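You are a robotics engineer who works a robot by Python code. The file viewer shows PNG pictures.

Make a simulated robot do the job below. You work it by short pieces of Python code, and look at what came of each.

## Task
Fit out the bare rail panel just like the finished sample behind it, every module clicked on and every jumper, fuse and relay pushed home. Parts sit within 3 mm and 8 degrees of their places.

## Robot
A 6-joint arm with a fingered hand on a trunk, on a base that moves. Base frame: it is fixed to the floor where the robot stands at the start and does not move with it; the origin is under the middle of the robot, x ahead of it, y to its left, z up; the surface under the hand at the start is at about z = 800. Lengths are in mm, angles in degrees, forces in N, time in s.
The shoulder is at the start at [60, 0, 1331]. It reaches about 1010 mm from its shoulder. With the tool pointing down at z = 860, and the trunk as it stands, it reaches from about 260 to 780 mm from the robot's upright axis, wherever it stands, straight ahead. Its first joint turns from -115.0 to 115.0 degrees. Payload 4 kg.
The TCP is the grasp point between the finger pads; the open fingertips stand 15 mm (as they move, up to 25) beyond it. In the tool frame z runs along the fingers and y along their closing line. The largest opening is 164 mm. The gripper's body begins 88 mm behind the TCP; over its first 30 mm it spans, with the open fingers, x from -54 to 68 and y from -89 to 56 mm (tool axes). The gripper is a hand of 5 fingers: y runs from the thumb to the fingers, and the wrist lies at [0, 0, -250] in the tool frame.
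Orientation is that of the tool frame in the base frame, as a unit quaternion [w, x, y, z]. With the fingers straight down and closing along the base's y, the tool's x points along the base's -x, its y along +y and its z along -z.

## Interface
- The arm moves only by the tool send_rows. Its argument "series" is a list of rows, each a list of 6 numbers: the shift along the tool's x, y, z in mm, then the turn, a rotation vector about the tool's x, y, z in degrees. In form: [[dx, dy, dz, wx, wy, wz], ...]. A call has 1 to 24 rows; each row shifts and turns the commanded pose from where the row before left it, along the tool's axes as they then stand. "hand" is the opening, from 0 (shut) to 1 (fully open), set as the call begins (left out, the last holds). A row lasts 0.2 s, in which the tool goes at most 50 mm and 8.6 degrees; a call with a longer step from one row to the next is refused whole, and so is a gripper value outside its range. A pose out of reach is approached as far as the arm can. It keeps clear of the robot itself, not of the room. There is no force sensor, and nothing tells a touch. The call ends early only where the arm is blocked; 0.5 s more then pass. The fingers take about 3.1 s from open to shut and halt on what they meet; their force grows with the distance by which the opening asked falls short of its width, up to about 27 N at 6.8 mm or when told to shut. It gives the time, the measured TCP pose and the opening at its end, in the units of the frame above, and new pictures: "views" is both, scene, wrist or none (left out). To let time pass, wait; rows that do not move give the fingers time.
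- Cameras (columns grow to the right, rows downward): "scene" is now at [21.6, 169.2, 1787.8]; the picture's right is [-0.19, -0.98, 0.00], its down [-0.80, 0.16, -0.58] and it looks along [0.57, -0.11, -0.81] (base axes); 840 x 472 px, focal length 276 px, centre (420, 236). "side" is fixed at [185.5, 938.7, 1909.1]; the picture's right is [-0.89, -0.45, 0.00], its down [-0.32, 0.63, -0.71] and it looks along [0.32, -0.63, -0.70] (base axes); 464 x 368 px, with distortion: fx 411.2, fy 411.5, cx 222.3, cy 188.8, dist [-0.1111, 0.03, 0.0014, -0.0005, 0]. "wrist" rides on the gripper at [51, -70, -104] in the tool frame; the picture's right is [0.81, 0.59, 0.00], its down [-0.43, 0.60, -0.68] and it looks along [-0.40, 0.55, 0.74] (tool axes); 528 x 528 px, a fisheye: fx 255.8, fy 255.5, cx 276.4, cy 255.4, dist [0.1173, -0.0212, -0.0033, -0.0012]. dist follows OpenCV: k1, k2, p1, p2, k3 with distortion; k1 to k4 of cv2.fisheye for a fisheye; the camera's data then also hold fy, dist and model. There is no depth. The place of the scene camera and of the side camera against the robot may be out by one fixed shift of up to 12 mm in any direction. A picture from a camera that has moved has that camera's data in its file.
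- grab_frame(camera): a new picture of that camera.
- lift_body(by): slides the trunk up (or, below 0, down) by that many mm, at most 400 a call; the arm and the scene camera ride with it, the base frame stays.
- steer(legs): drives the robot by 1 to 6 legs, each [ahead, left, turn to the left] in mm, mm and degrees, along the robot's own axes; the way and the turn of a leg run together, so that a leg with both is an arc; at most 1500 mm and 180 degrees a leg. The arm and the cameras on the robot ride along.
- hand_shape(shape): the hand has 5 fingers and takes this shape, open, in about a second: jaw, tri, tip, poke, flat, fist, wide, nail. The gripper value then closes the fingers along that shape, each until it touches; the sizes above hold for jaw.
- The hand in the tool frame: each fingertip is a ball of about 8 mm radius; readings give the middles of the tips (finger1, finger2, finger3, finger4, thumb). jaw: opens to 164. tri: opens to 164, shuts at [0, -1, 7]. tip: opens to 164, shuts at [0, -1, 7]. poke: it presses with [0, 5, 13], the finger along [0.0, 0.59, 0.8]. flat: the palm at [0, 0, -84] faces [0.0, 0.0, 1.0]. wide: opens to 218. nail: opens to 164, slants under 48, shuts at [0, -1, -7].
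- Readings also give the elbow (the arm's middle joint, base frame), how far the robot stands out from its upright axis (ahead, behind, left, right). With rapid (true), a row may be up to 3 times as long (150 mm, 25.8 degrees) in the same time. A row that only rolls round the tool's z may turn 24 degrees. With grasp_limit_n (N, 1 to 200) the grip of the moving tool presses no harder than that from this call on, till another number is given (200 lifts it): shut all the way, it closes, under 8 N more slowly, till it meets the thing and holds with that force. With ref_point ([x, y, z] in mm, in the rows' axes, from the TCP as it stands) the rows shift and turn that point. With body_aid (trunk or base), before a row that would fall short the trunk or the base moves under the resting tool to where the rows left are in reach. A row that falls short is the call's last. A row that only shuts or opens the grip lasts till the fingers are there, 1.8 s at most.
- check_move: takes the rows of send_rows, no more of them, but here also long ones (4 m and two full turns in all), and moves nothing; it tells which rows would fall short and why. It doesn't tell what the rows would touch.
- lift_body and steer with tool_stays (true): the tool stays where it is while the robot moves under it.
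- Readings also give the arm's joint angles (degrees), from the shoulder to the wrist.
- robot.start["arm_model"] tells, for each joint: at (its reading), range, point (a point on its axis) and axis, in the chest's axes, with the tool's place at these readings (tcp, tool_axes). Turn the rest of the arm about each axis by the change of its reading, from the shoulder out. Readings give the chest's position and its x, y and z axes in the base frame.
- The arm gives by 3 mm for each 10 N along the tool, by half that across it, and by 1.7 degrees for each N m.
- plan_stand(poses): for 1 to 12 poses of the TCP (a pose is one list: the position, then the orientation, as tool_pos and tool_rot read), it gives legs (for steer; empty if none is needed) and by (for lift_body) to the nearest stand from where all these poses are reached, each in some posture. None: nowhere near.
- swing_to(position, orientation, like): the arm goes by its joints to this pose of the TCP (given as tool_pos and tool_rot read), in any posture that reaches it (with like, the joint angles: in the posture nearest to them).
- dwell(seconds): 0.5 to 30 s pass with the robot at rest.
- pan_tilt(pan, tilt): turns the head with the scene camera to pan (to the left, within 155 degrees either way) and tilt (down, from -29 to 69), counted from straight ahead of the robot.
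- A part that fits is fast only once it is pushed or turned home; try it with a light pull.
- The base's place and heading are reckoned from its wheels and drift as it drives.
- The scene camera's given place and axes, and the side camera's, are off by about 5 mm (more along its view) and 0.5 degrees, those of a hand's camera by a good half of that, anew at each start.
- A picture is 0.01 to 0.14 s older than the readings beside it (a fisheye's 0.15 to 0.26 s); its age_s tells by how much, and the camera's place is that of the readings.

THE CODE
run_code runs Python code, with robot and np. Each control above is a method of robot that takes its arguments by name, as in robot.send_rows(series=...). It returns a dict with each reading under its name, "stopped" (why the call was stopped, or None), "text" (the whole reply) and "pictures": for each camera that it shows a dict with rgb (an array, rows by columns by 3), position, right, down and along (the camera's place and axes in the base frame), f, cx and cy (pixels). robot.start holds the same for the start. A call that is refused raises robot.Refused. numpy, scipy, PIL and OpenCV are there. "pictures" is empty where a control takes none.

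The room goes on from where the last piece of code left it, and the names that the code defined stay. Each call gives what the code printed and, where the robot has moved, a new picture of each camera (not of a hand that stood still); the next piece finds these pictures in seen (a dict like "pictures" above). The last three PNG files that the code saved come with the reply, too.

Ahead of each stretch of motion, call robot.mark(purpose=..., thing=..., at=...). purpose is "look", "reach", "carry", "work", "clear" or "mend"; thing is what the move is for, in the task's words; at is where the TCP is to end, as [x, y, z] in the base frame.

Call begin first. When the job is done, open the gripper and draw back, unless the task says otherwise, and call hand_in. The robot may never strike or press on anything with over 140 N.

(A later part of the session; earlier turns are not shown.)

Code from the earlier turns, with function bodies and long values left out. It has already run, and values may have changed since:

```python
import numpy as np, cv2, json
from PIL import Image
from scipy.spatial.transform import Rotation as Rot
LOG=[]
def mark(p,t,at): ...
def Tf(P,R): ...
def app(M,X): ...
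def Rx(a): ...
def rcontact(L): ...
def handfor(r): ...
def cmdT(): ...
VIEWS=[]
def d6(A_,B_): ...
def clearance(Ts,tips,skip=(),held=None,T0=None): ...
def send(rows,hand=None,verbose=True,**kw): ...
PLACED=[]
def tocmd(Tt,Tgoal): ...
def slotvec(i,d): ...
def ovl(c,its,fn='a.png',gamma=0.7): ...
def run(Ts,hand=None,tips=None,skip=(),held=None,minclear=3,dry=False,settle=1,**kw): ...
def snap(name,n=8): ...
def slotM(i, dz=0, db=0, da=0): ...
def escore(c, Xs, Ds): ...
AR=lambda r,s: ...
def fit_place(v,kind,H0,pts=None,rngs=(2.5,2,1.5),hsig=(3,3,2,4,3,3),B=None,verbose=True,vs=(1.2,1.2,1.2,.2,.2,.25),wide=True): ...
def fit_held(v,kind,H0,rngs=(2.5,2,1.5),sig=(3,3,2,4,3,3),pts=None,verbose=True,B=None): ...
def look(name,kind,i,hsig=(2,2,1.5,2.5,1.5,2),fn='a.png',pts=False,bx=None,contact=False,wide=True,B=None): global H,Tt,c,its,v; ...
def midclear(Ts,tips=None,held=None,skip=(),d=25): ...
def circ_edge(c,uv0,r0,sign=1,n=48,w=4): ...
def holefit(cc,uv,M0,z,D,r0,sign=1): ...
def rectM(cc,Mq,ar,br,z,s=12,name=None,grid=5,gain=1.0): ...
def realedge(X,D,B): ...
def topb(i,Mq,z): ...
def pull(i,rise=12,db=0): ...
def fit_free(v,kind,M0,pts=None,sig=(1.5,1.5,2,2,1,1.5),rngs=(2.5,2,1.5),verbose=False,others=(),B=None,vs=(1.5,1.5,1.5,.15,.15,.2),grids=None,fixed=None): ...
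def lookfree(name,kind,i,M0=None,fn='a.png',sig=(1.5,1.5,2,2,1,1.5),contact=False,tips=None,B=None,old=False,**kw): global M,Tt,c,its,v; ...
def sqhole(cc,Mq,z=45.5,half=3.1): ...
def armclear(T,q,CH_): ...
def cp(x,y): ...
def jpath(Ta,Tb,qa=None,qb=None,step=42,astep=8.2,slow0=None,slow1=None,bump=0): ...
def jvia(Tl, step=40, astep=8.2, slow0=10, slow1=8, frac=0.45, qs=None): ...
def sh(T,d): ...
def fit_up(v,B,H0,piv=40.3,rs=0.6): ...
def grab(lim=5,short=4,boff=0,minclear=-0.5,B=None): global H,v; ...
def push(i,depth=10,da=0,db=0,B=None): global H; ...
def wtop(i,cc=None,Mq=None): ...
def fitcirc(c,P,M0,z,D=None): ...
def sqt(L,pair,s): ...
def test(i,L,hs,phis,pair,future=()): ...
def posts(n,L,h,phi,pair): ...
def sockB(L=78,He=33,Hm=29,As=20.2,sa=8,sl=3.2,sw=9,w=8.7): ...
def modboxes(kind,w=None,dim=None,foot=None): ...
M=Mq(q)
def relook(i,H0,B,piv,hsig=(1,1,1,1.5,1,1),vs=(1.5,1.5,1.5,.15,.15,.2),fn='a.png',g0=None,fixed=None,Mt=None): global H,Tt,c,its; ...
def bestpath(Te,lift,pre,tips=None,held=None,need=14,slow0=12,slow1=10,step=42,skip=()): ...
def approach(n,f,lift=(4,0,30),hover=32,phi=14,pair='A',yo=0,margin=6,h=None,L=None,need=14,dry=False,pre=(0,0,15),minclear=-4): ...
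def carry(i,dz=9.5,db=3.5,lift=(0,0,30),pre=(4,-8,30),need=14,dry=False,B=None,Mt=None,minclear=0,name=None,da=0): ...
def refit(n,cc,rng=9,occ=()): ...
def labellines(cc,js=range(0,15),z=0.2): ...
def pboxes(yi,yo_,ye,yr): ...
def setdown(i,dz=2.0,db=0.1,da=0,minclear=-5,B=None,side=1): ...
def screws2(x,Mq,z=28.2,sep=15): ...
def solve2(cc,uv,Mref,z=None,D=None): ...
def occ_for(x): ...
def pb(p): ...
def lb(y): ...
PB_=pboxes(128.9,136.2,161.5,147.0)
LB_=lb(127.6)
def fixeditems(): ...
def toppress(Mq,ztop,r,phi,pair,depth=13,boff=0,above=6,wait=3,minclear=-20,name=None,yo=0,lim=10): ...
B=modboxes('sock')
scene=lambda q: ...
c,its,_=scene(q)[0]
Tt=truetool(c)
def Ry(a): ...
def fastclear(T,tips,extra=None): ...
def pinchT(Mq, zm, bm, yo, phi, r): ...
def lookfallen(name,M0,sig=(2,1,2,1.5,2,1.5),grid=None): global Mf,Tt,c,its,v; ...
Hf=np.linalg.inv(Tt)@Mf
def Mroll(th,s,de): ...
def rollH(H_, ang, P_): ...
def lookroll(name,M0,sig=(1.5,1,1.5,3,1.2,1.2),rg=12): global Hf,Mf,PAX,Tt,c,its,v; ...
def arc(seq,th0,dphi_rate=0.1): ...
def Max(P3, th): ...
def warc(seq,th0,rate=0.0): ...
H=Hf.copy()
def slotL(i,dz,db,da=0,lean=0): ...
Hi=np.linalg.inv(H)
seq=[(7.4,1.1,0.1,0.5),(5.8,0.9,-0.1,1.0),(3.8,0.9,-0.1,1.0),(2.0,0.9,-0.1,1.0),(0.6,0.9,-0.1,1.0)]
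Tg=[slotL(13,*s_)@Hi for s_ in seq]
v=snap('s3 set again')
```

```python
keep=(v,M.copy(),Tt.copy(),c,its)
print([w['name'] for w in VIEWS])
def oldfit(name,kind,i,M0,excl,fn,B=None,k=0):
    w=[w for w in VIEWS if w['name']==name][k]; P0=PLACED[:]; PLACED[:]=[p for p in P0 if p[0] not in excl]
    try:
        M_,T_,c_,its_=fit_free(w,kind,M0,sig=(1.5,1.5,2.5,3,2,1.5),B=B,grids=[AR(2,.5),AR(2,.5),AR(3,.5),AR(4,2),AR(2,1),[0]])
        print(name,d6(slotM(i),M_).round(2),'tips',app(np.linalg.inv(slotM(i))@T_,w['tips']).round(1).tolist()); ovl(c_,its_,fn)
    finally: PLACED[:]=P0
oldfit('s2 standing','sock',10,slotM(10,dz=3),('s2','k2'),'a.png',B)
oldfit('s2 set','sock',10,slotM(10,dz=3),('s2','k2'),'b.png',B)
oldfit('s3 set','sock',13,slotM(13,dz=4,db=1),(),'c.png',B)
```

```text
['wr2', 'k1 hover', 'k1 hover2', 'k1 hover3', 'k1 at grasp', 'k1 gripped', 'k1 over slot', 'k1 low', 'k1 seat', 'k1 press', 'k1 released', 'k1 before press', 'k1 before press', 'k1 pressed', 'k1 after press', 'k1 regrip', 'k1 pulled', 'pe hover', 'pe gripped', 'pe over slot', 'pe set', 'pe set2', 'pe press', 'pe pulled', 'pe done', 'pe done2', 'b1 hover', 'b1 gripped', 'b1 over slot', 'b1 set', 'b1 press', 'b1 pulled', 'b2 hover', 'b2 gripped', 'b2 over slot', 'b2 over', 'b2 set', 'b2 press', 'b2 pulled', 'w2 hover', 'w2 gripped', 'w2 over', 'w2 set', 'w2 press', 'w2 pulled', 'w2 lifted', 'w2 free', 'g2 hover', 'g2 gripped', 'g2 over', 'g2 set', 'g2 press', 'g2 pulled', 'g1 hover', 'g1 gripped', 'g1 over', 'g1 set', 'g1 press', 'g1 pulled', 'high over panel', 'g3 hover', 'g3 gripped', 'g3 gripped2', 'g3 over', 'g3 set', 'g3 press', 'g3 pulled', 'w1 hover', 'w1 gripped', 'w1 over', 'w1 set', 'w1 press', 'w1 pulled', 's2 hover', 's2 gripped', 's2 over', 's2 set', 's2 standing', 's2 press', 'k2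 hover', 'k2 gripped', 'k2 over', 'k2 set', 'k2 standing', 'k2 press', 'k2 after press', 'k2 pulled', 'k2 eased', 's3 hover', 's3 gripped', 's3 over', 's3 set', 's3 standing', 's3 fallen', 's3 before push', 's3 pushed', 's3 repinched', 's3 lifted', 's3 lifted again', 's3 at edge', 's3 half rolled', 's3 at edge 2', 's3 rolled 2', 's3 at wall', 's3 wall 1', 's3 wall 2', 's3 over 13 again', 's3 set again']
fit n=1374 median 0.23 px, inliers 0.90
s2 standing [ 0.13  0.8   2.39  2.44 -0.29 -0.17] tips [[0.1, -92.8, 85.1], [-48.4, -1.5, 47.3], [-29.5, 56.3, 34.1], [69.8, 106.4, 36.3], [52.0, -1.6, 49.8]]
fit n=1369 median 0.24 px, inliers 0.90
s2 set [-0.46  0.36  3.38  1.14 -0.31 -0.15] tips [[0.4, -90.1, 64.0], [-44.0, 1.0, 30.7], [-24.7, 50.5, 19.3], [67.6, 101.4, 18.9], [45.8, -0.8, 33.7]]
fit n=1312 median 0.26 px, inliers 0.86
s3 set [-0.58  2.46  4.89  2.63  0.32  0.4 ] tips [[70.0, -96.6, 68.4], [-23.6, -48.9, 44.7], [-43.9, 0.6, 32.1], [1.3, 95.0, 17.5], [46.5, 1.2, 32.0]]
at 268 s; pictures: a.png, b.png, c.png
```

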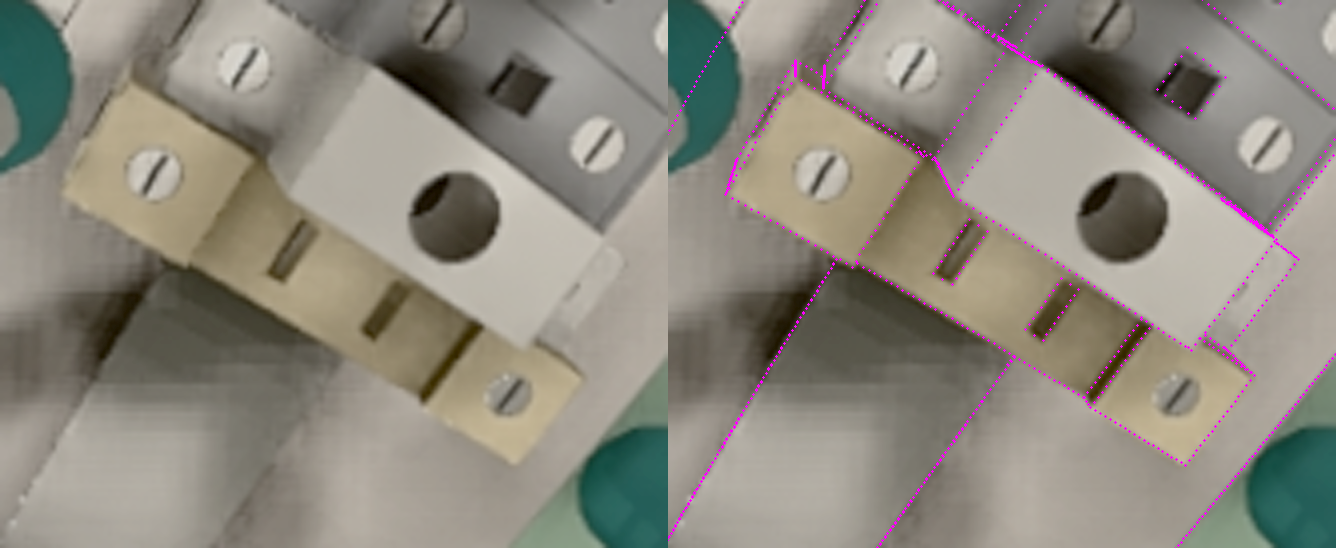

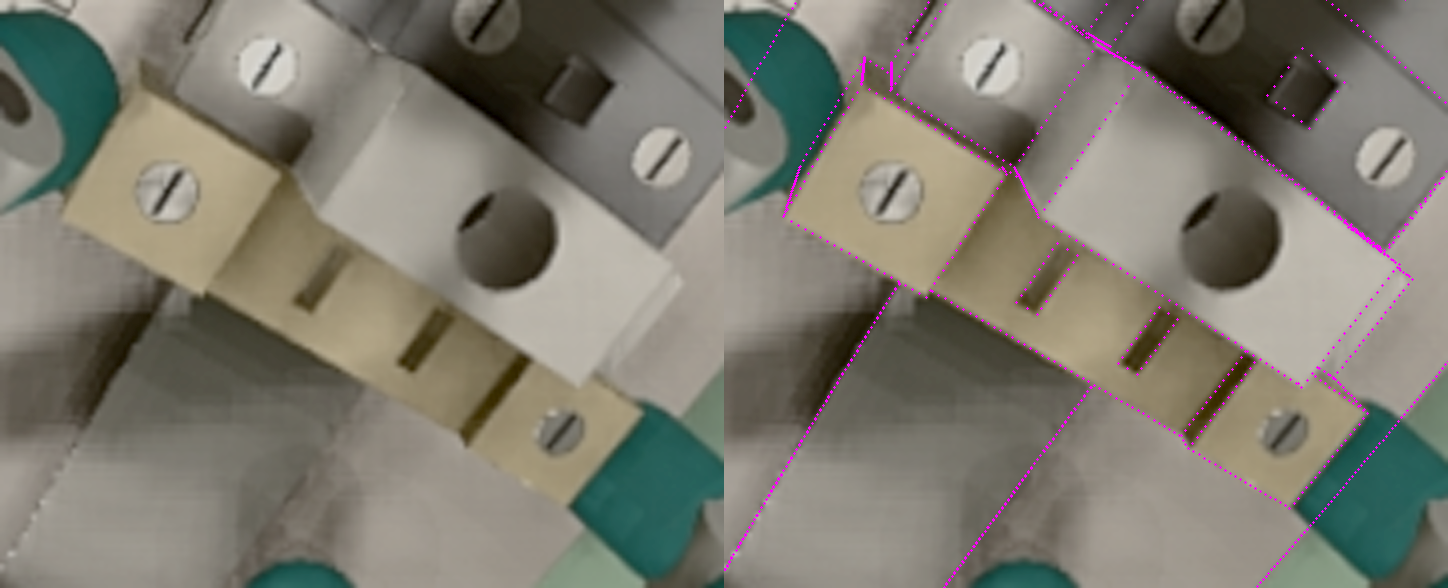

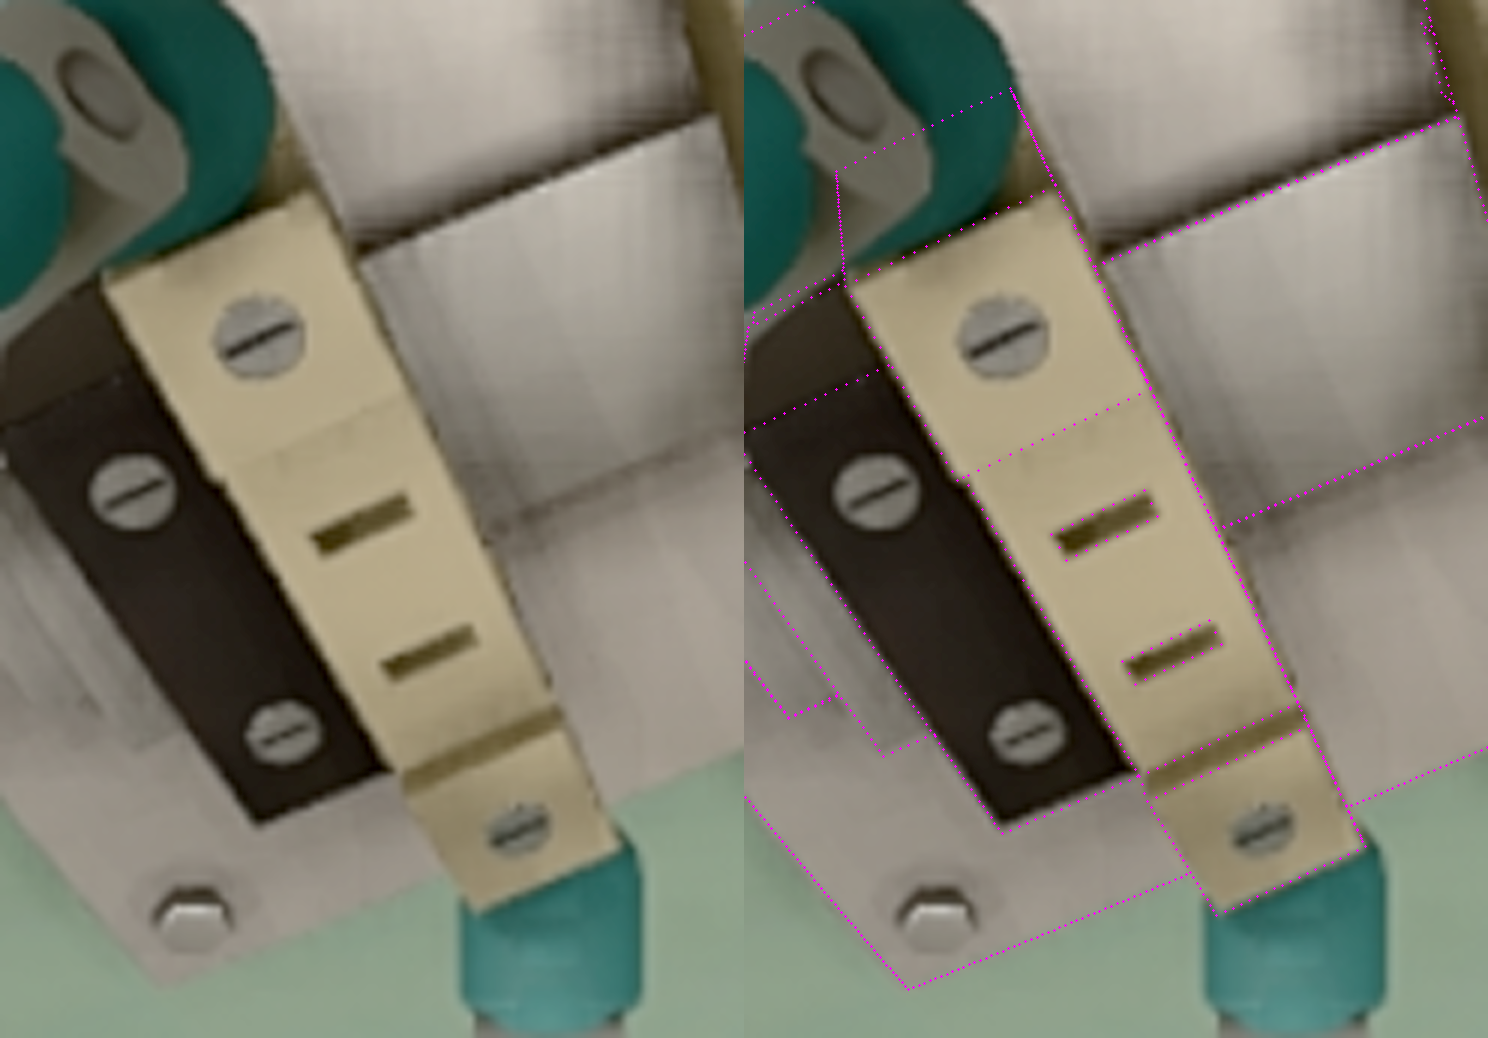

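```python
for P,R,Pm,Rm,r in LOG:
    f=np.array(r['fingertips']); rr=np.hypot(f[:,0],f[:,1])
    if rr[0]<112 and r['shape']=='tip': print('%.0f'%r['time'],'w',r['grip_width'],'r',rr.round(0).tolist(),'z',f[:,2].round(0).tolist(),'errz %.1f'%(Pm-P)[2])
print(PB_,LB_)
```

```text
17 w 50.1 r [101.0, 20.0, 35.0, 105.0, 31.0] z [1.0, 2.0, 7.0, -0.0, 6.0] errz 1.1
20 w 50.0 r [97.0, 26.0, 36.0, 100.0, 33.0] z [2.0, 4.0, 7.0, 2.0, 6.0] errz 0.1
21 w 50.6 r [99.0, 26.0, 35.0, 99.0, 33.0] z [2.0, 5.0, 7.0, 2.0, 5.0] errz 1.9
22 w 51.0 r [95.0, 28.0, 35.0, 96.0, 33.0] z [5.0, 5.0, 6.0, 5.0, 5.0] errz 2.1
23 w 48.7 r [97.0, 26.0, 33.0, 96.0, 30.0] z [3.0, 4.0, 6.0, 5.0, 6.0] errz 1.5
24 w 49.7 r [112.0, 30.0, 33.0, 112.0, 30.0] z [-5.0, 5.0, 7.0, -5.0, 6.0] errz -0.1
35 w 54.4 r [110.0, 35.0, 34.0, 110.0, 34.0] z [-5.0, 6.0, 6.0, -4.0, 5.0] errz -0.4
36 w 50.4 r [97.0, 26.0, 36.0, 96.0, 33.0] z [4.0, 4.0, 7.0, 4.0, 6.0] errz -1.3
44 w 43.6 r [104.0, 25.0, 31.0, 105.0, 27.0] z [-1.0, 5.0, 6.0, -1.0, 6.0] errz 0.8
48 w 39.7 r [98.0, 24.0, 28.0, 98.0, 26.0] z [3.0, 5.0, 6.0, 2.0, 6.0] errz 1.1
49 w 40.2 r [98.0, 24.0, 28.0, 98.0, 28.0] z [3.0, 5.0, 6.0, 2.0, 6.0] errz 2.8
49 w 40.7 r [98.0, 24.0, 27.0, 98.0, 28.0] z [3.0, 5.0, 6.0, 2.0, 6.0] errz 4.1
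50 w 42.3 r [98.0, 24.0, 28.0, 98.0, 25.0] z [3.0, 5.0, 6.0, 2.0, 4.0] errz 9.0
51 w 39.6 r [98.0, 24.0, 28.0, 98.0, 27.0] z [3.0, 5.0, 6.0, 2.0, 6.0] errz 0.1
61 w 44.3 r [107.0, 26.0, 27.0, 108.0, 28.0] z [-2.0, 5.0, 4.0, -2.0, 6.0] errz 1.2
66 w 43.0 r [102.0, 26.0, 26.0, 97.0, 27.0] z [2.0, 5.0, 6.0, 4.0, 6.0] errz 0.7
67 w 42.9 r [102.0, 26.0, 26.0, 97.0, 27.0] z [2.0, 5.0, 6.0, 4.0, 6.0] errz 2.9
68 w 45.0 r [102.0, 26.0, 28.0, 97.0, 27.0] z [2.0, 5.0, 6.0, 4.0, 6.0] errz 7.9
69 w 42.1 r [102.0, 26.0, 28.0, 97.0, 27.0] z [2.0, 5.0, 7.0, 4.0, 6.0] errz 0.5
81 w 41.5 r [109.0, 28.0, 24.0, 107.0, 27.0] z [-2.0, 6.0, 6.0, -2.0, 5.0] errz 1.2
86 w 41.7 r [97.0, 27.0, 24.0, 103.0, 27.0] z [3.0, 6.0, 6.0, 2.0, 6.0] errz -0.0
87 w 41.8 r [97.0, 28.0, 24.0, 103.0, 27.0] z [3.0, 6.0, 6.0, 2.0, 6.0] errz 1.1
88 w 42.1 r [97.0, 28.0, 24.0, 103.0, 27.0] z [3.0, 5.0, 6.0, 2.0, 5.0] errz 1.8
89 w 45.2 r [97.0, 30.0, 24.0, 103.0, 25.0] z [3.0, 5.0, 6.0, 2.0, 3.0] errz 7.7
91 w 39.3 r [97.0, 29.0, 22.0, 103.0, 27.0] z [3.0, 7.0, 4.0, 2.0, 6.0] errz -0.0
99 w 35.3 r [108.0, 26.0, 23.0, 109.0, 25.0] z [-3.0, 6.0, 5.0, -3.0, 6.0] errz 1.2
105 w 33.0 r [109.0, 26.0, 23.0, 113.0, 25.0] z [-4.0, 7.0, 5.0, -7.0, 7.0] errz -0.9
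107 w 33.5 r [109.0, 26.0, 22.0, 110.0, 23.0] z [-4.0, 7.0, 6.0, -3.0, 7.0] errz 1.3
108 w 33.5 r [101.0, 28.0, 21.0, 107.0, 22.0] z [1.0, 7.0, 6.0, -0.0, 5.0] errz 8.6
109 w 31.6 r [107.0, 27.0, 22.0, 110.0, 24.0] z [-2.0, 7.0, 6.0, -4.0, 7.0] errz -0.3
110 w 32.0 r [109.0, 27.0, 22.0, 110.0, 24.0] z [-3.0, 7.0, 6.0, -4.0, 7.0] errz -0.0
119 w 41.5 r [107.0, 31.0, 25.0, 106.0, 27.0] z [-1.0, 7.0, 5.0, -1.0, 7.0] errz 1.8
125 w 40.1 r [102.0, 29.0, 24.0, 99.0, 26.0] z [2.0, 7.0, 5.0, 3.0, 6.0] errz -0.5
126 w 40.6 r [102.0, 29.0, 24.0, 99.0, 26.0] z [2.0, 7.0, 5.0, 3.0, 6.0] errz 3.2
127 w 42.1 r [102.0, 29.0, 24.0, 99.0, 26.0] z [2.0, 6.0, 5.0, 3.0, 5.0] errz 8.0
128 w 39.3 r [102.0, 29.0, 24.0, 99.0, 25.0] z [2.0, 6.0, 5.0, 3.0, 6.0] errz -0.9
136 w 44.4 r [103.0, 31.0, 26.0, 102.0, 29.0] z [-0.0, 6.0, 6.0, 1.0, 6.0] errz 0.8
137 w 44.4 r [98.0, 30.0, 26.0, 99.0, 29.0] z [3.0, 6.0, 6.0, 2.0, 6.0] errz 0.8
142 w 40.7 r [98.0, 29.0, 23.0, 97.0, 27.0] z [3.0, 6.0, 3.0, 3.0, 6.0] errz 0.9
143 w 40.7 r [98.0, 29.0, 23.0, 97.0, 27.0] z [3.0, 6.0, 3.0, 3.0, 6.0] errz 1.7
144 w 41.9 r [98.0, 29.0, 23.0, 97.0, 26.0] z [3.0, 6.0, 3.0, 3.0, 6.0] errz 7.7
146 w 39.4 r [98.0, 28.0, 23.0, 97.0, 26.0] z [3.0, 7.0, 3.0, 3.0, 6.0] errz 0.9
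157 w 44.4 r [111.0, 30.0, 26.0, 111.0, 29.0] z [-5.0, 5.0, 6.0, -4.0, 5.0] errz 0.8
162 w 39.6 r [111.0, 28.0, 24.0, 106.0, 27.0] z [-5.0, 7.0, 5.0, -1.0, 6.0] errz -1.5
164 w 39.9 r [111.0, 27.0, 25.0, 106.0, 27.0] z [-5.0, 6.0, 6.0, -1.0, 6.0] errz 1.8
165 w 41.6 r [107.0, 28.0, 22.0, 99.0, 27.0] z [-1.0, 6.0, 5.0, 4.0, 5.0] errz 6.2
166 w 39.1 r [107.0, 28.0, 22.0, 98.0, 27.0] z [-1.0, 7.0, 5.0, 2.0, 6.0] errz -1.7
175 w 37.7 r [109.0, 26.0, 23.0, 108.0, 25.0] z [-2.0, 6.0, 5.0, -0.0, 6.0] errz -0.1
180 w 36.8 r [108.0, 26.0, 23.0, 108.0, 25.0] z [-2.0, 6.0, 5.0, -0.0, 6.0] errz 1.1
182 w 35.8 r [104.0, 26.0, 21.0, 108.0, 25.0] z [-0.0, 6.0, 5.0, -3.0, 6.0] errz 2.2
183 w 37.6 r [99.0, 26.0, 21.0, 102.0, 25.0] z [3.0, 5.0, 6.0, 3.0, 5.0] errz 9.1
184 w 35.4 r [99.0, 25.0, 21.0, 102.0, 25.0] z [3.0, 6.0, 6.0, 3.0, 6.0] errz -0.4
192 w 78.1 r [110.0, 48.0, 46.0, 109.0, 47.0] z [-3.0, 7.0, 6.0, -4.0, 6.0] errz -0.1
197 w 78.1 r [110.0, 48.0, 46.0, 109.0, 47.0] z [-2.0, 7.0, 6.0, -4.0, 6.0] errz 0.3
198 w 78.1 r [110.0, 48.0, 46.0, 109.0, 47.0] z [-2.0, 7.0, 6.0, -4.0, 6.0] errz 1.0
211 w 54.4 r [112.0, 31.0, 36.0, 115.0, 35.0] z [-5.0, 6.0, 7.0, -6.0, 7.0] errz -0.2
216 w 54.4 r [109.0, 31.0, 35.0, 115.0, 35.0] z [-3.0, 6.0, 6.0, -6.0, 7.0] errz 0.6
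218 w 54.4 r [109.0, 31.0, 34.0, 110.0, 35.0] z [-3.0, 6.0, 6.0, -4.0, 7.0] errz 0.9
218 w 53.8 r [109.0, 31.0, 33.0, 110.0, 34.0] z [-3.0, 6.0, 7.0, -4.0, 5.0] errz 0.0
223 w 26.1 r [109.0, 18.0, 12.0, 107.0, 10.0] z [-2.0, 5.0, 2.0, -1.0, 1.0] errz 5.1
224 w 27.1 r [111.0, 21.0, 13.0, 115.0, 10.0] z [-5.0, 6.0, 1.0, -8.0, 1.0] errz 7.9
228 w 53.5 r [103.0, 31.0, 35.0, 102.0, 36.0] z [-0.0, 5.0, 7.0, -0.0, 7.0] errz -0.2
229 w 52.8 r [99.0, 31.0, 35.0, 98.0, 36.0] z [3.0, 5.0, 7.0, 2.0, 7.0] errz -0.9
229 w 52.9 r [99.0, 31.0, 33.0, 98.0, 36.0] z [3.0, 5.0, 6.0, 2.0, 7.0] errz -0.4
239 w 78.3 r [111.0, 45.0, 49.0, 110.0, 47.0] z [-4.0, 7.0, 7.0, -4.0, 7.0] errz -0.6
245 w 78.4 r [112.0, 45.0, 48.0, 109.0, 48.0] z [-5.0, 7.0, 7.0, -3.0, 6.0] errz 0.4
246 w 78.4 r [112.0, 45.0, 49.0, 109.0, 46.0] z [-5.0, 7.0, 7.0, -3.0, 6.0] errz 0.9
255 w 78.5 r [109.0, 46.0, 49.0, 113.0, 47.0] z [-4.0, 5.0, 8.0, -5.0, 6.0] errz -1.4
256 w 78.5 r [109.0, 45.0, 49.0, 113.0, 47.0] z [-4.0, 6.0, 8.0, -5.0, 6.0] errz 1.0
257 w 78.5 r [109.0, 45.0, 49.0, 113.0, 47.0] z [-4.0, 6.0, 8.0, -5.0, 6.0] errz -1.3
259 w 78.2 r [109.0, 45.0, 48.0, 113.0, 46.0] z [-4.0, 6.0, 5.0, -5.0, 7.0] errz 1.5
260 w 78.2 r [109.0, 45.0, 48.0, 113.0, 46.0] z [-4.0, 6.0, 5.0, -5.0, 7.0] errz -0.3
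262 w 78.2 r [109.0, 45.0, 48.0, 113.0, 46.0] z [-4.0, 6.0, 5.0, -5.0, 7.0] errz 0.5
263 w 78.2 r [109.0, 45.0, 48.0, 113.0, 46.0] z [-4.0, 6.0, 5.0, -5.0, 7.0] errz 0.6
264 w 78.1 r [109.0, 45.0, 48.0, 113.0, 46.0] z [-4.0, 6.0, 7.0, -5.0, 7.0] errz 0.4
266 w 78.1 r [109.0, 45.0, 48.0, 113.0, 46.0] z [-4.0, 6.0, 7.0, -5.0, 7.0] errz 1.1
266 w 77.9 r [109.0, 45.0, 48.0, 113.0, 46.0] z [-4.0, 6.0, 7.0, -5.0, 7.0] errz 1.5
268 w 78.6 r [109.0, 46.0, 48.0, 113.0, 48.0] z [-4.0, 6.0, 7.0, -5.0, 6.0] errz 3.4
[array([[ -74.85796371, -161.5       ,   -7.03674303],
       [  74.85796371,  160.05514072,    0.        ]]), array([[ -17.59279106, -147.        ,    7.50408936],
       [  17.59279106,  145.35942163,    7.70408936]]), array([[-20.19083068, 127.38178347,   7.70408936],
       [ 20.19083068, 134.48918254,  18.23587905]]), array([[ -20.19083068, -136.2       ,    7.70408936],
       [  20.19083068, -128.9       ,   18.23587905]])] [array([[ -70.22205654, -127.6       ,   -0.3       ],
       [ -51.00511726,  125.9831776 ,    0.2       ]])]
at 268 s; pictures: none, as the robot has not moved
```

```python
v,M,Tt,c,its=keep
H=np.linalg.inv(Tt)@M; t=app(np.linalg.inv(H),v['tips']); PAX=(t[2]+t[4])/2; PAX[0]=0; Pw=app(M,PAX); ax=slotM(13)[:3,0]
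def rollT(T,ang,dz=0,db=0,da=0): 
    R=Rot.from_rotvec(np.radians(-ang)*ax).as_matrix(); return Tf(Pw+slotvec(13,[da,db,dz]),R)@Tf(-Pw,np.eye(3))@T
Tg=[rollT(Tt,1.0,2.6,-0.1,0.2),rollT(Tt,4.6,3.6,-0.3,0.5),rollT(Tt,4.8,1.6,-0.2,0.5)]
print(d6(slotM(13),Tg[-1]@H).round(2))
run([tocmd(Tt,T) for T in Tg],minclear=-5)
lookfree('s3 leaned','sock',13,slotL(13,3.3,0.3,0,3),sig=(1.5,1.5,2.5,3,2,1.5),B=B,grids=[AR(2,.5),AR(2,.5),AR(3,.5),AR(4,2),AR(2,1),[0]])
```

```text
[-0.26 -0.08  5.64 -4.02  0.52 -0.27]
3 rows; jmargin [47, 83, 47, 146, 50, 72] maxstep [1, 1, 3, 1, 5, 1] min|q6| 23 end [65, 72, 97, 18, 31, -100] | clear [(-0.7, 's2', 'f2', '1/9'), (3.5, 'table', 'f4', '9/9'), (9.2, 'w1', 'f2', '1/9')]
t 268.6 cmd [472.9  22.8 847.2] err [-0.3  0.3  0.8] rot [-0.1  -0.01  0.05] grip 78.6 chest z 1400.1
fit n=1399 median 0.30 px, inliers 0.84
module vs slot [-0.26  1.41  4.41  0.16  0.46 -0.28] true-cmd [-2.94 -0.83  1.11] dv [ 0.11 -2.78 -0.81 -0.26 -0.2  -0.03]
tips in slot [[67.2, -91.4, 71.8], [-23.9, -46.8, 46.4], [-44.4, 0.8, 29.1], [1.7, 97.8, 3.3], [45.9, 1.7, 27.4]]
at 269 s; pictures: scene, wrist, side, a.png
```

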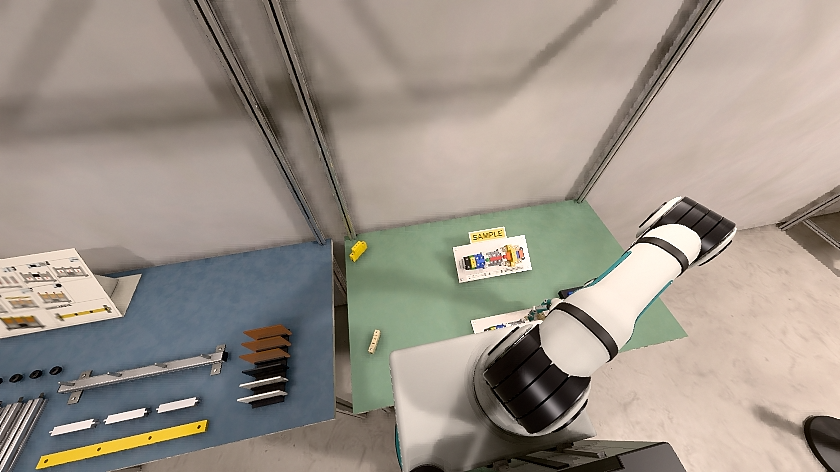

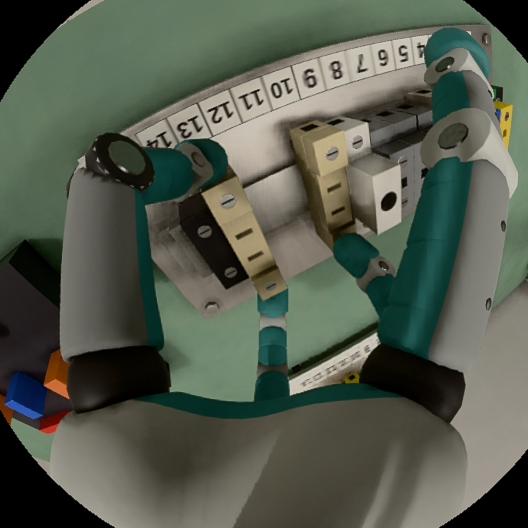

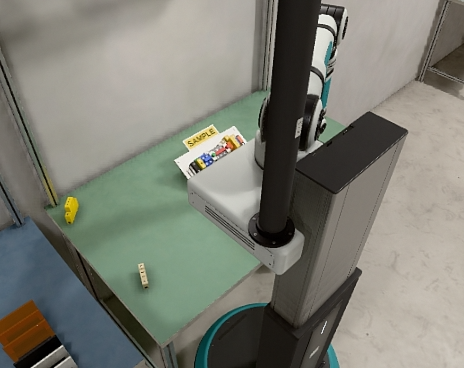

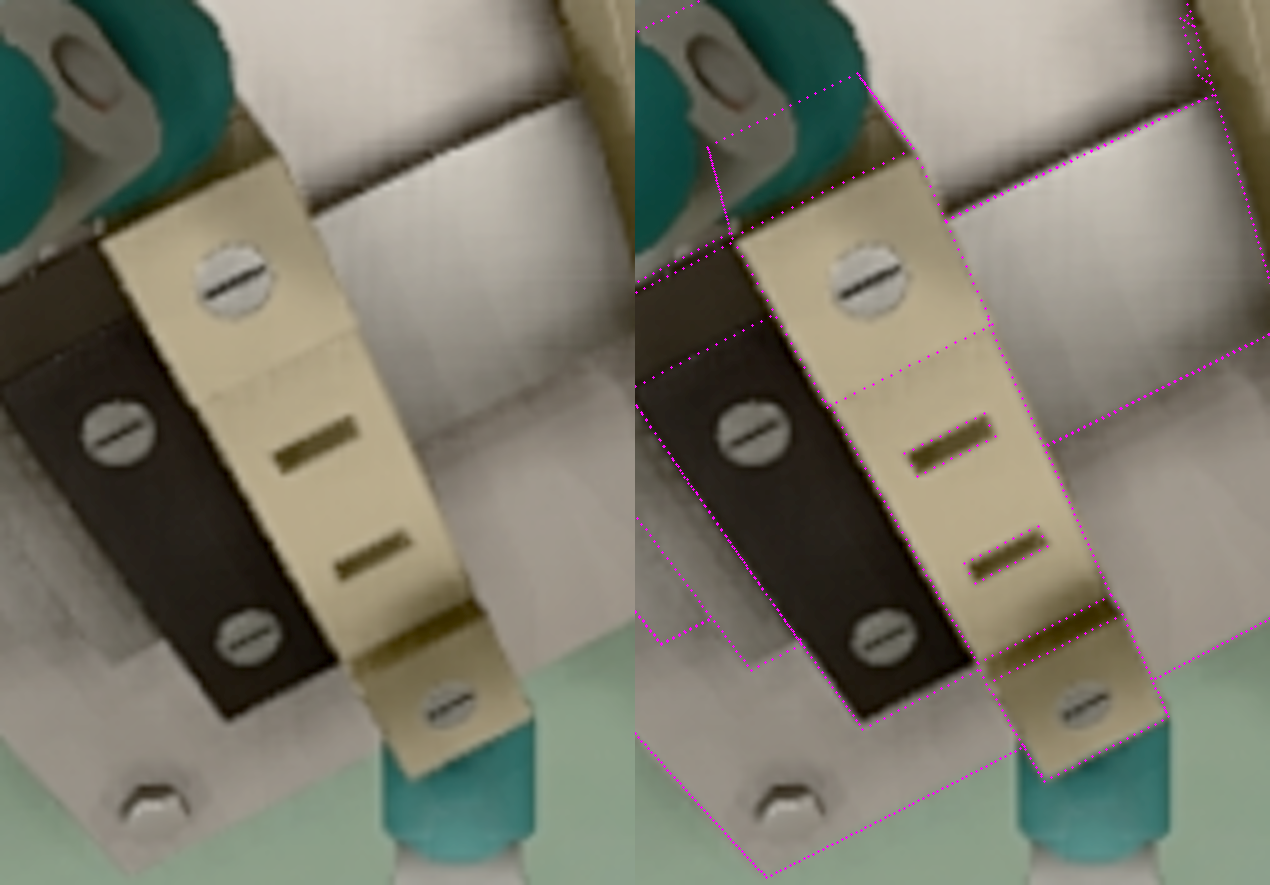

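```python
keep=(v,M.copy(),Tt.copy(),c,its)
alln=[p[0] for p in PLACED]; print(alln)
oldfit('k1 released','clamp',1,slotM(1,dz=2),alln,'a.png')
oldfit('k2 standing','clamp',14,slotM(14,dz=2,db=1),('k2',),'b.png')
oldfit('k2 set','clamp',14,slotM(14,dz=2,db=1),('k2',),'c.png')
w=[w for w in VIEWS if w['name']=='s3 standing'][0]; Image.fromarray(w['rgb'].astype(np.uint8)).resize((1056,1056),Image.BICUBIC).save('c.png')
```

```text
['k1', 'pe', 'b1', 'b2', 'w2', 'g2', 'g1', 'g3', 'w1', 's2', 'k2']
fit n=645 median 0.20 px, inliers 0.93
k1 released [ 0.05 -0.52  2.44 -4.81  0.9  -0.57] tips [[-71.1, 105.3, 20.1], [24.0, 44.9, 11.6], [36.9, -3.9, 20.0], [-3.5, -105.7, 54.4], [-42.0, -3.8, 21.8]]
fit n=978 median 0.23 px, inliers 0.92
k2 standing [ 1.51  0.79  5.46 -3.44  0.55 -0.04] tips [[79.4, -96.4, 69.1], [-18.5, -41.8, 48.3], [-35.5, 1.5, 44.6], [-5.4, 110.8, 50.7], [38.1, 6.2, 43.3]]
fit n=919 median 0.25 px, inliers 0.87
k2 set [ 0.81  0.55  4.89 -0.17  0.3  -0.25] tips [[72.1, -92.1, 42.1], [-14.5, -35.3, 29.1], [-30.6, -1.8, 25.6], [-5.4, 100.1, 25.8], [34.2, 3.1, 24.1]]
at 269 s; pictures: a.png, b.png, c.png
```

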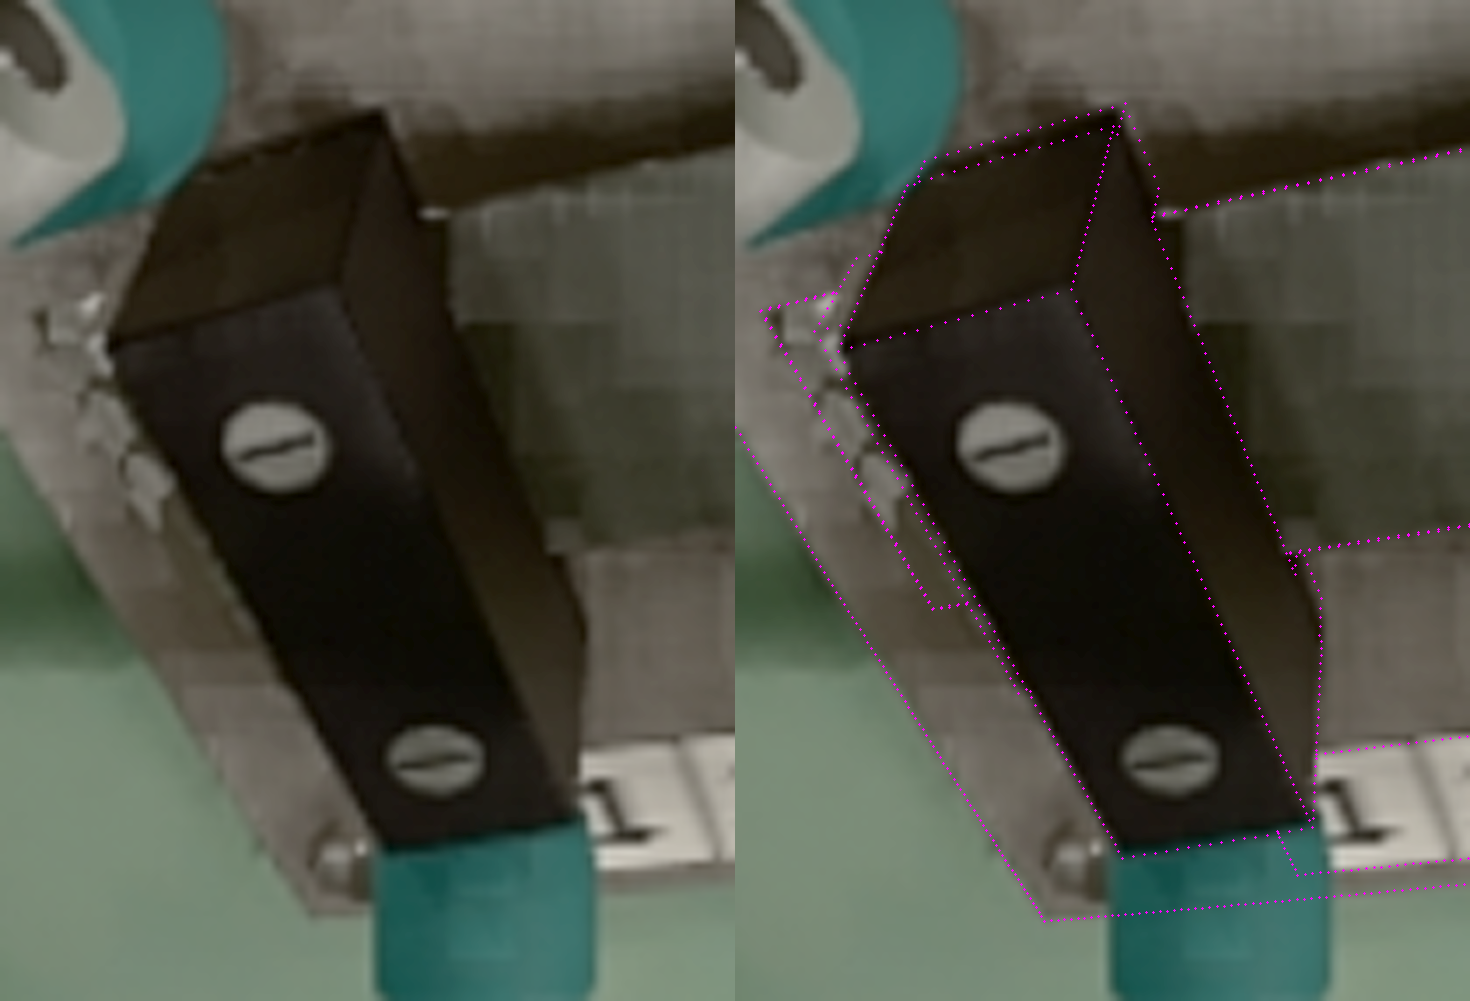

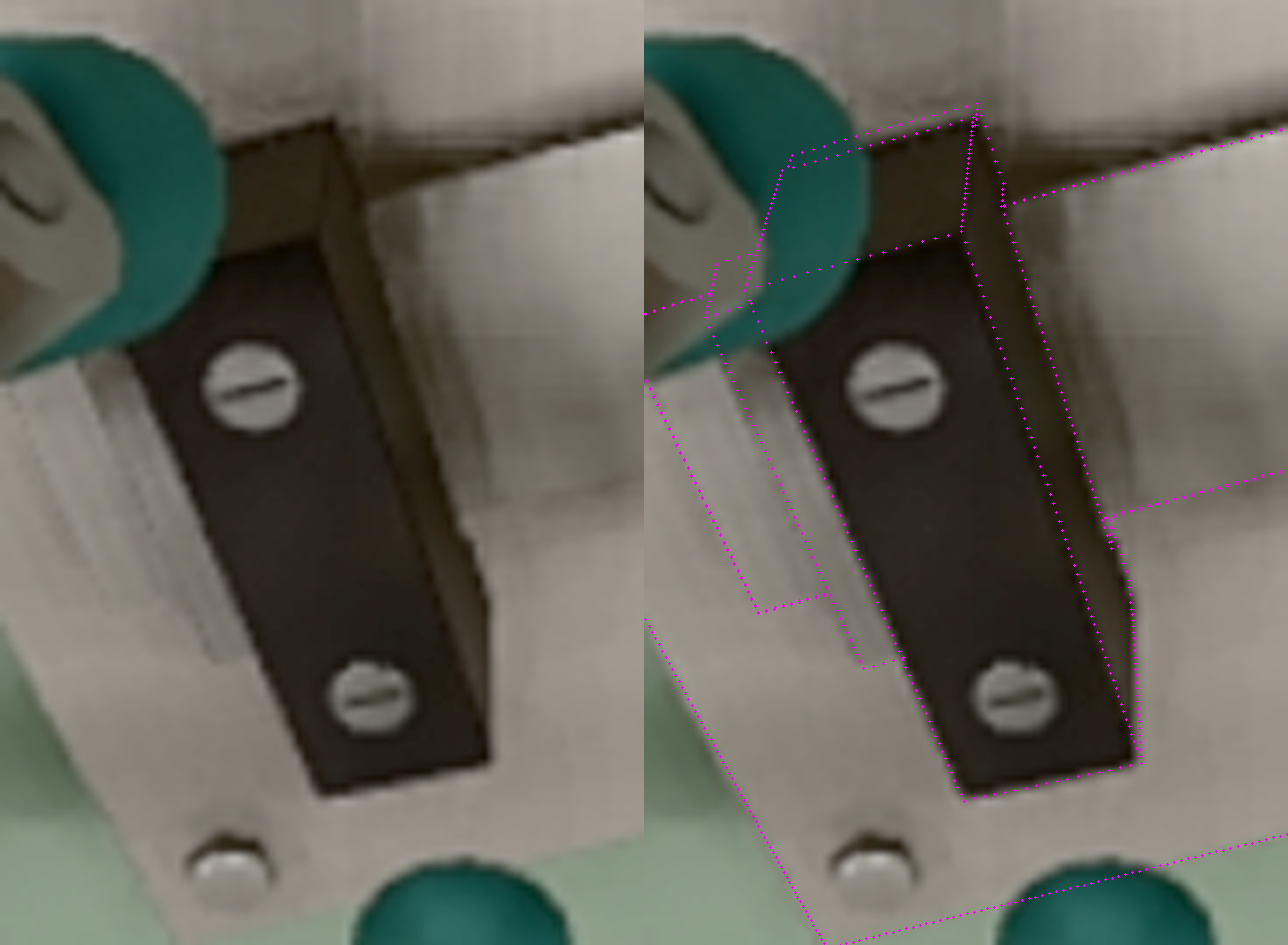

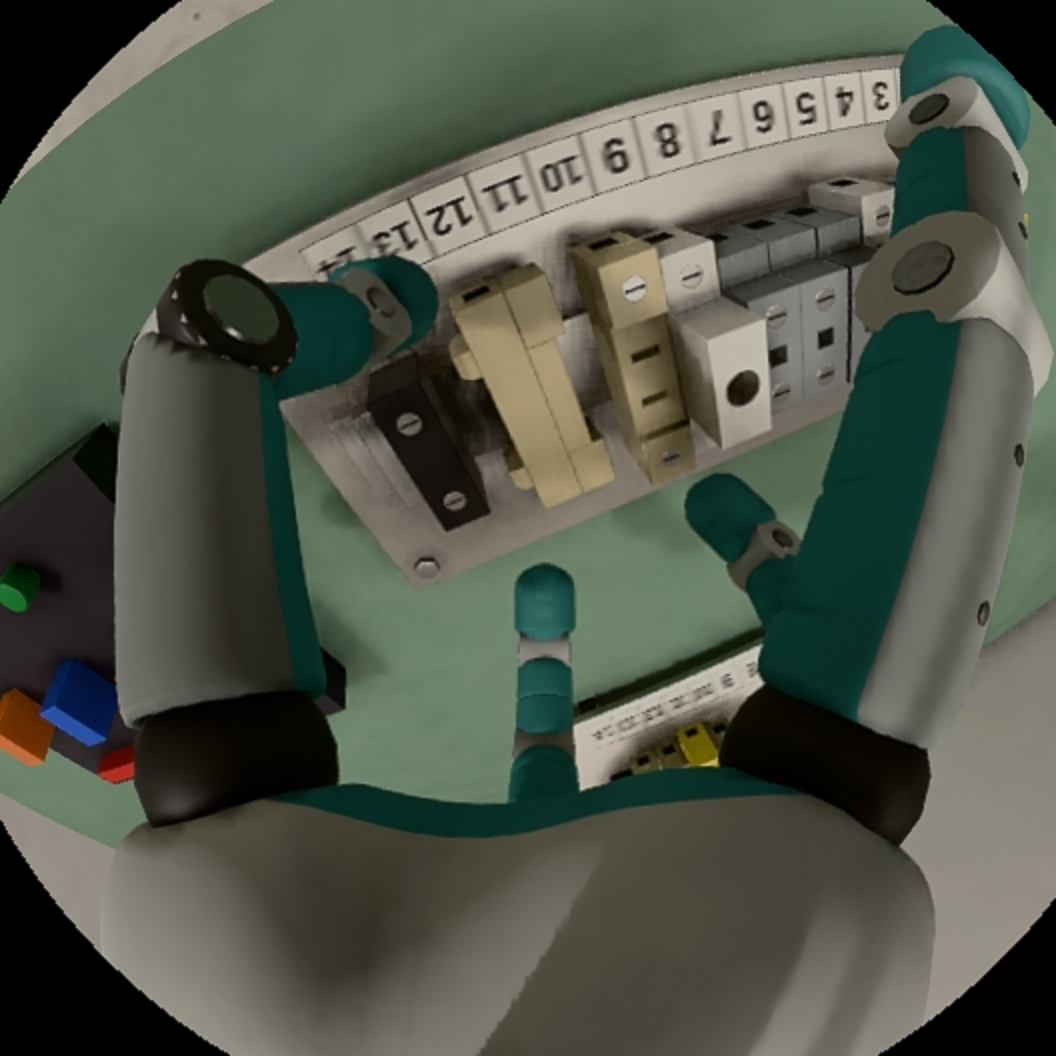

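```python
v,M,Tt,c,its=keep
H=np.linalg.inv(Tt)@M; t=app(np.linalg.inv(H),v['tips']); PAX=(t[2]+t[4])/2; PAX[0]=0; Pw=app(M,PAX)
mark('work','relay socket',Tt[:3,3]+[0,0,-5])
run([tocmd(Tt,rollT(Tt,-2.4,-0.8,0,0.1))],minclear=-5,settle=0)
r=send([[0]*6]*2,hand=handfor(rcontact(79)-4.5),grasp_limit_n=12); print(r['fingertips'])
```

```text
1 rows; jmargin [48, 83, 48, 146, 54, 72] maxstep [1, 0, 1, 0, 3, 0] min|q6| 27 end [64, 72, 99, 18, 27, -100] | clear [(1.6, 's2', 'f2', '3/3'), (4.6, 'table', 'f4', '1/3'), (10.1, 'w1', 'f2', '3/3')]
t 269.2 cmd [472.8  23.2 846. ] err [-0.8  0.5  1.8] rot [ 0.22 -0.06  0.2 ] grip 78.6 chest z 1400.1
t 270.3 cmd [472.8  23.2 846. ] err [-0.7  0.4  1.7] rot [ 0.22 -0.06  0.2 ] grip 77.3 chest z 1400.1
[[94.7, -30.8, 1.7], [24.7, 34.0, 5.3], [-28.1, 39.4, 6.4], [-100.6, -33.3, 0.3], [-0.2, -46.3, 5.5]]
at 270 s; pictures: scene, wrist, side
```

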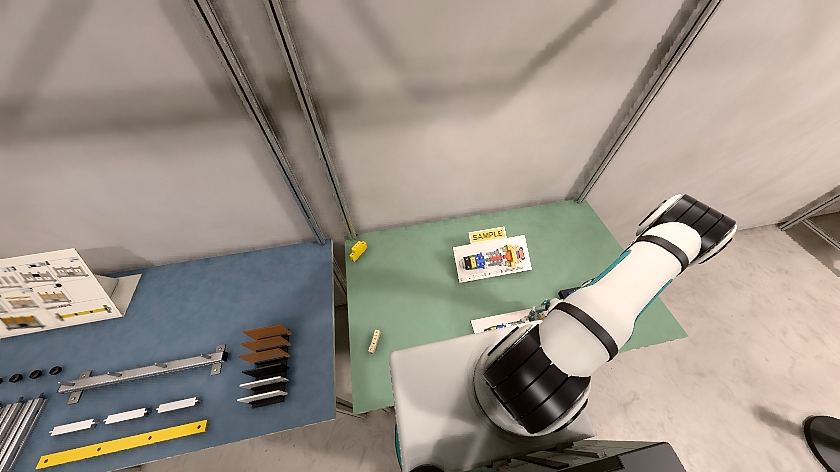

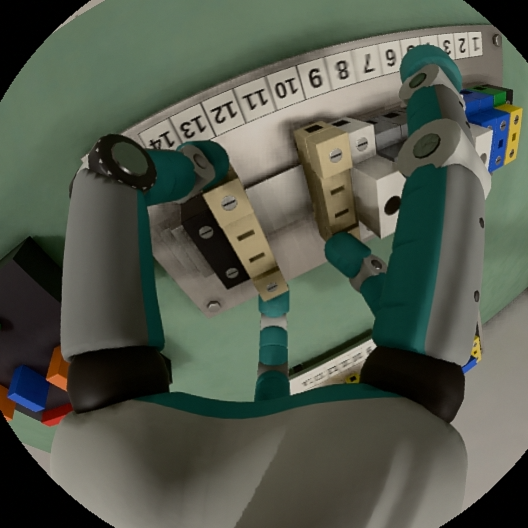

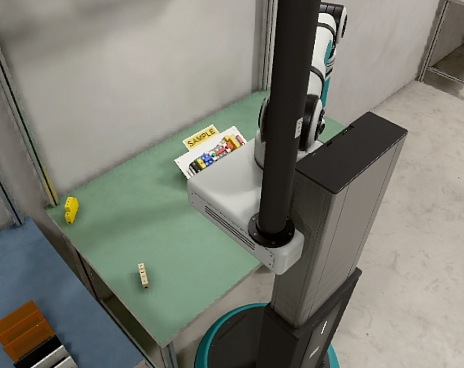

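```python
T0=cmdT(); mark('work','relay socket',Tt[:3,3]+[0,0,-6])
r=run([sh(T0,slotvec(13,[0.2,-0.3,-13.5*(j+1)/5])) for j in range(5)],minclear=-20); print(r['fingertips'])
lookfree('s3 pushed home','sock',13,slotM(13,dz=1,db=1.4),contact=True,sig=(1,1.5,2.5,2,1.5,1),B=B,grids=[AR(1,.5),AR(2,.5),AR(3,.5),AR(2,2),AR(2,1),[0]])
```

```text
5 rows; jmargin [48, 81, 48, 146, 54, 72] maxstep [0, 1, 1, 0, 0, 0] min|q6| 27 end [64, 74, 97, 18, 27, -100] | clear [(-8.1, 's2', 'f2', '13/15'), (-8.0, 'table', 'f4', '13/15'), (6.4, 'panel', 'f3', '15/15')]
t 272.0 cmd [472.6  23.5 832.5] err [-1.  -0.7  9.7] rot [ 1.06 -0.89 -0.43] grip 77.9 chest z 1400.6
[[90.1, -29.5, 4.8], [26.7, 38.8, 5.1], [-24.4, 38.9, 5.8], [-96.2, -31.1, 2.5], [-0.4, -45.1, 5.9]]
fit n=1402 median 0.28 px, inliers 0.82
module vs slot [-0.69  1.13  2.64  1.9   1.8   0.49] true-cmd [-3.2  -2.22 10.31] dv [-0.19 -2.74 -1.07 -0.2  -0.12  0.06]
tips in slot [[58.5, -83.5, 52.2], [-26.1, -46.0, 40.9], [-42.0, -0.4, 24.4], [2.4, 85.2, -3.6], [45.2, 1.9, 21.1]]
at 272 s; pictures: scene, wrist, side, a.png
```

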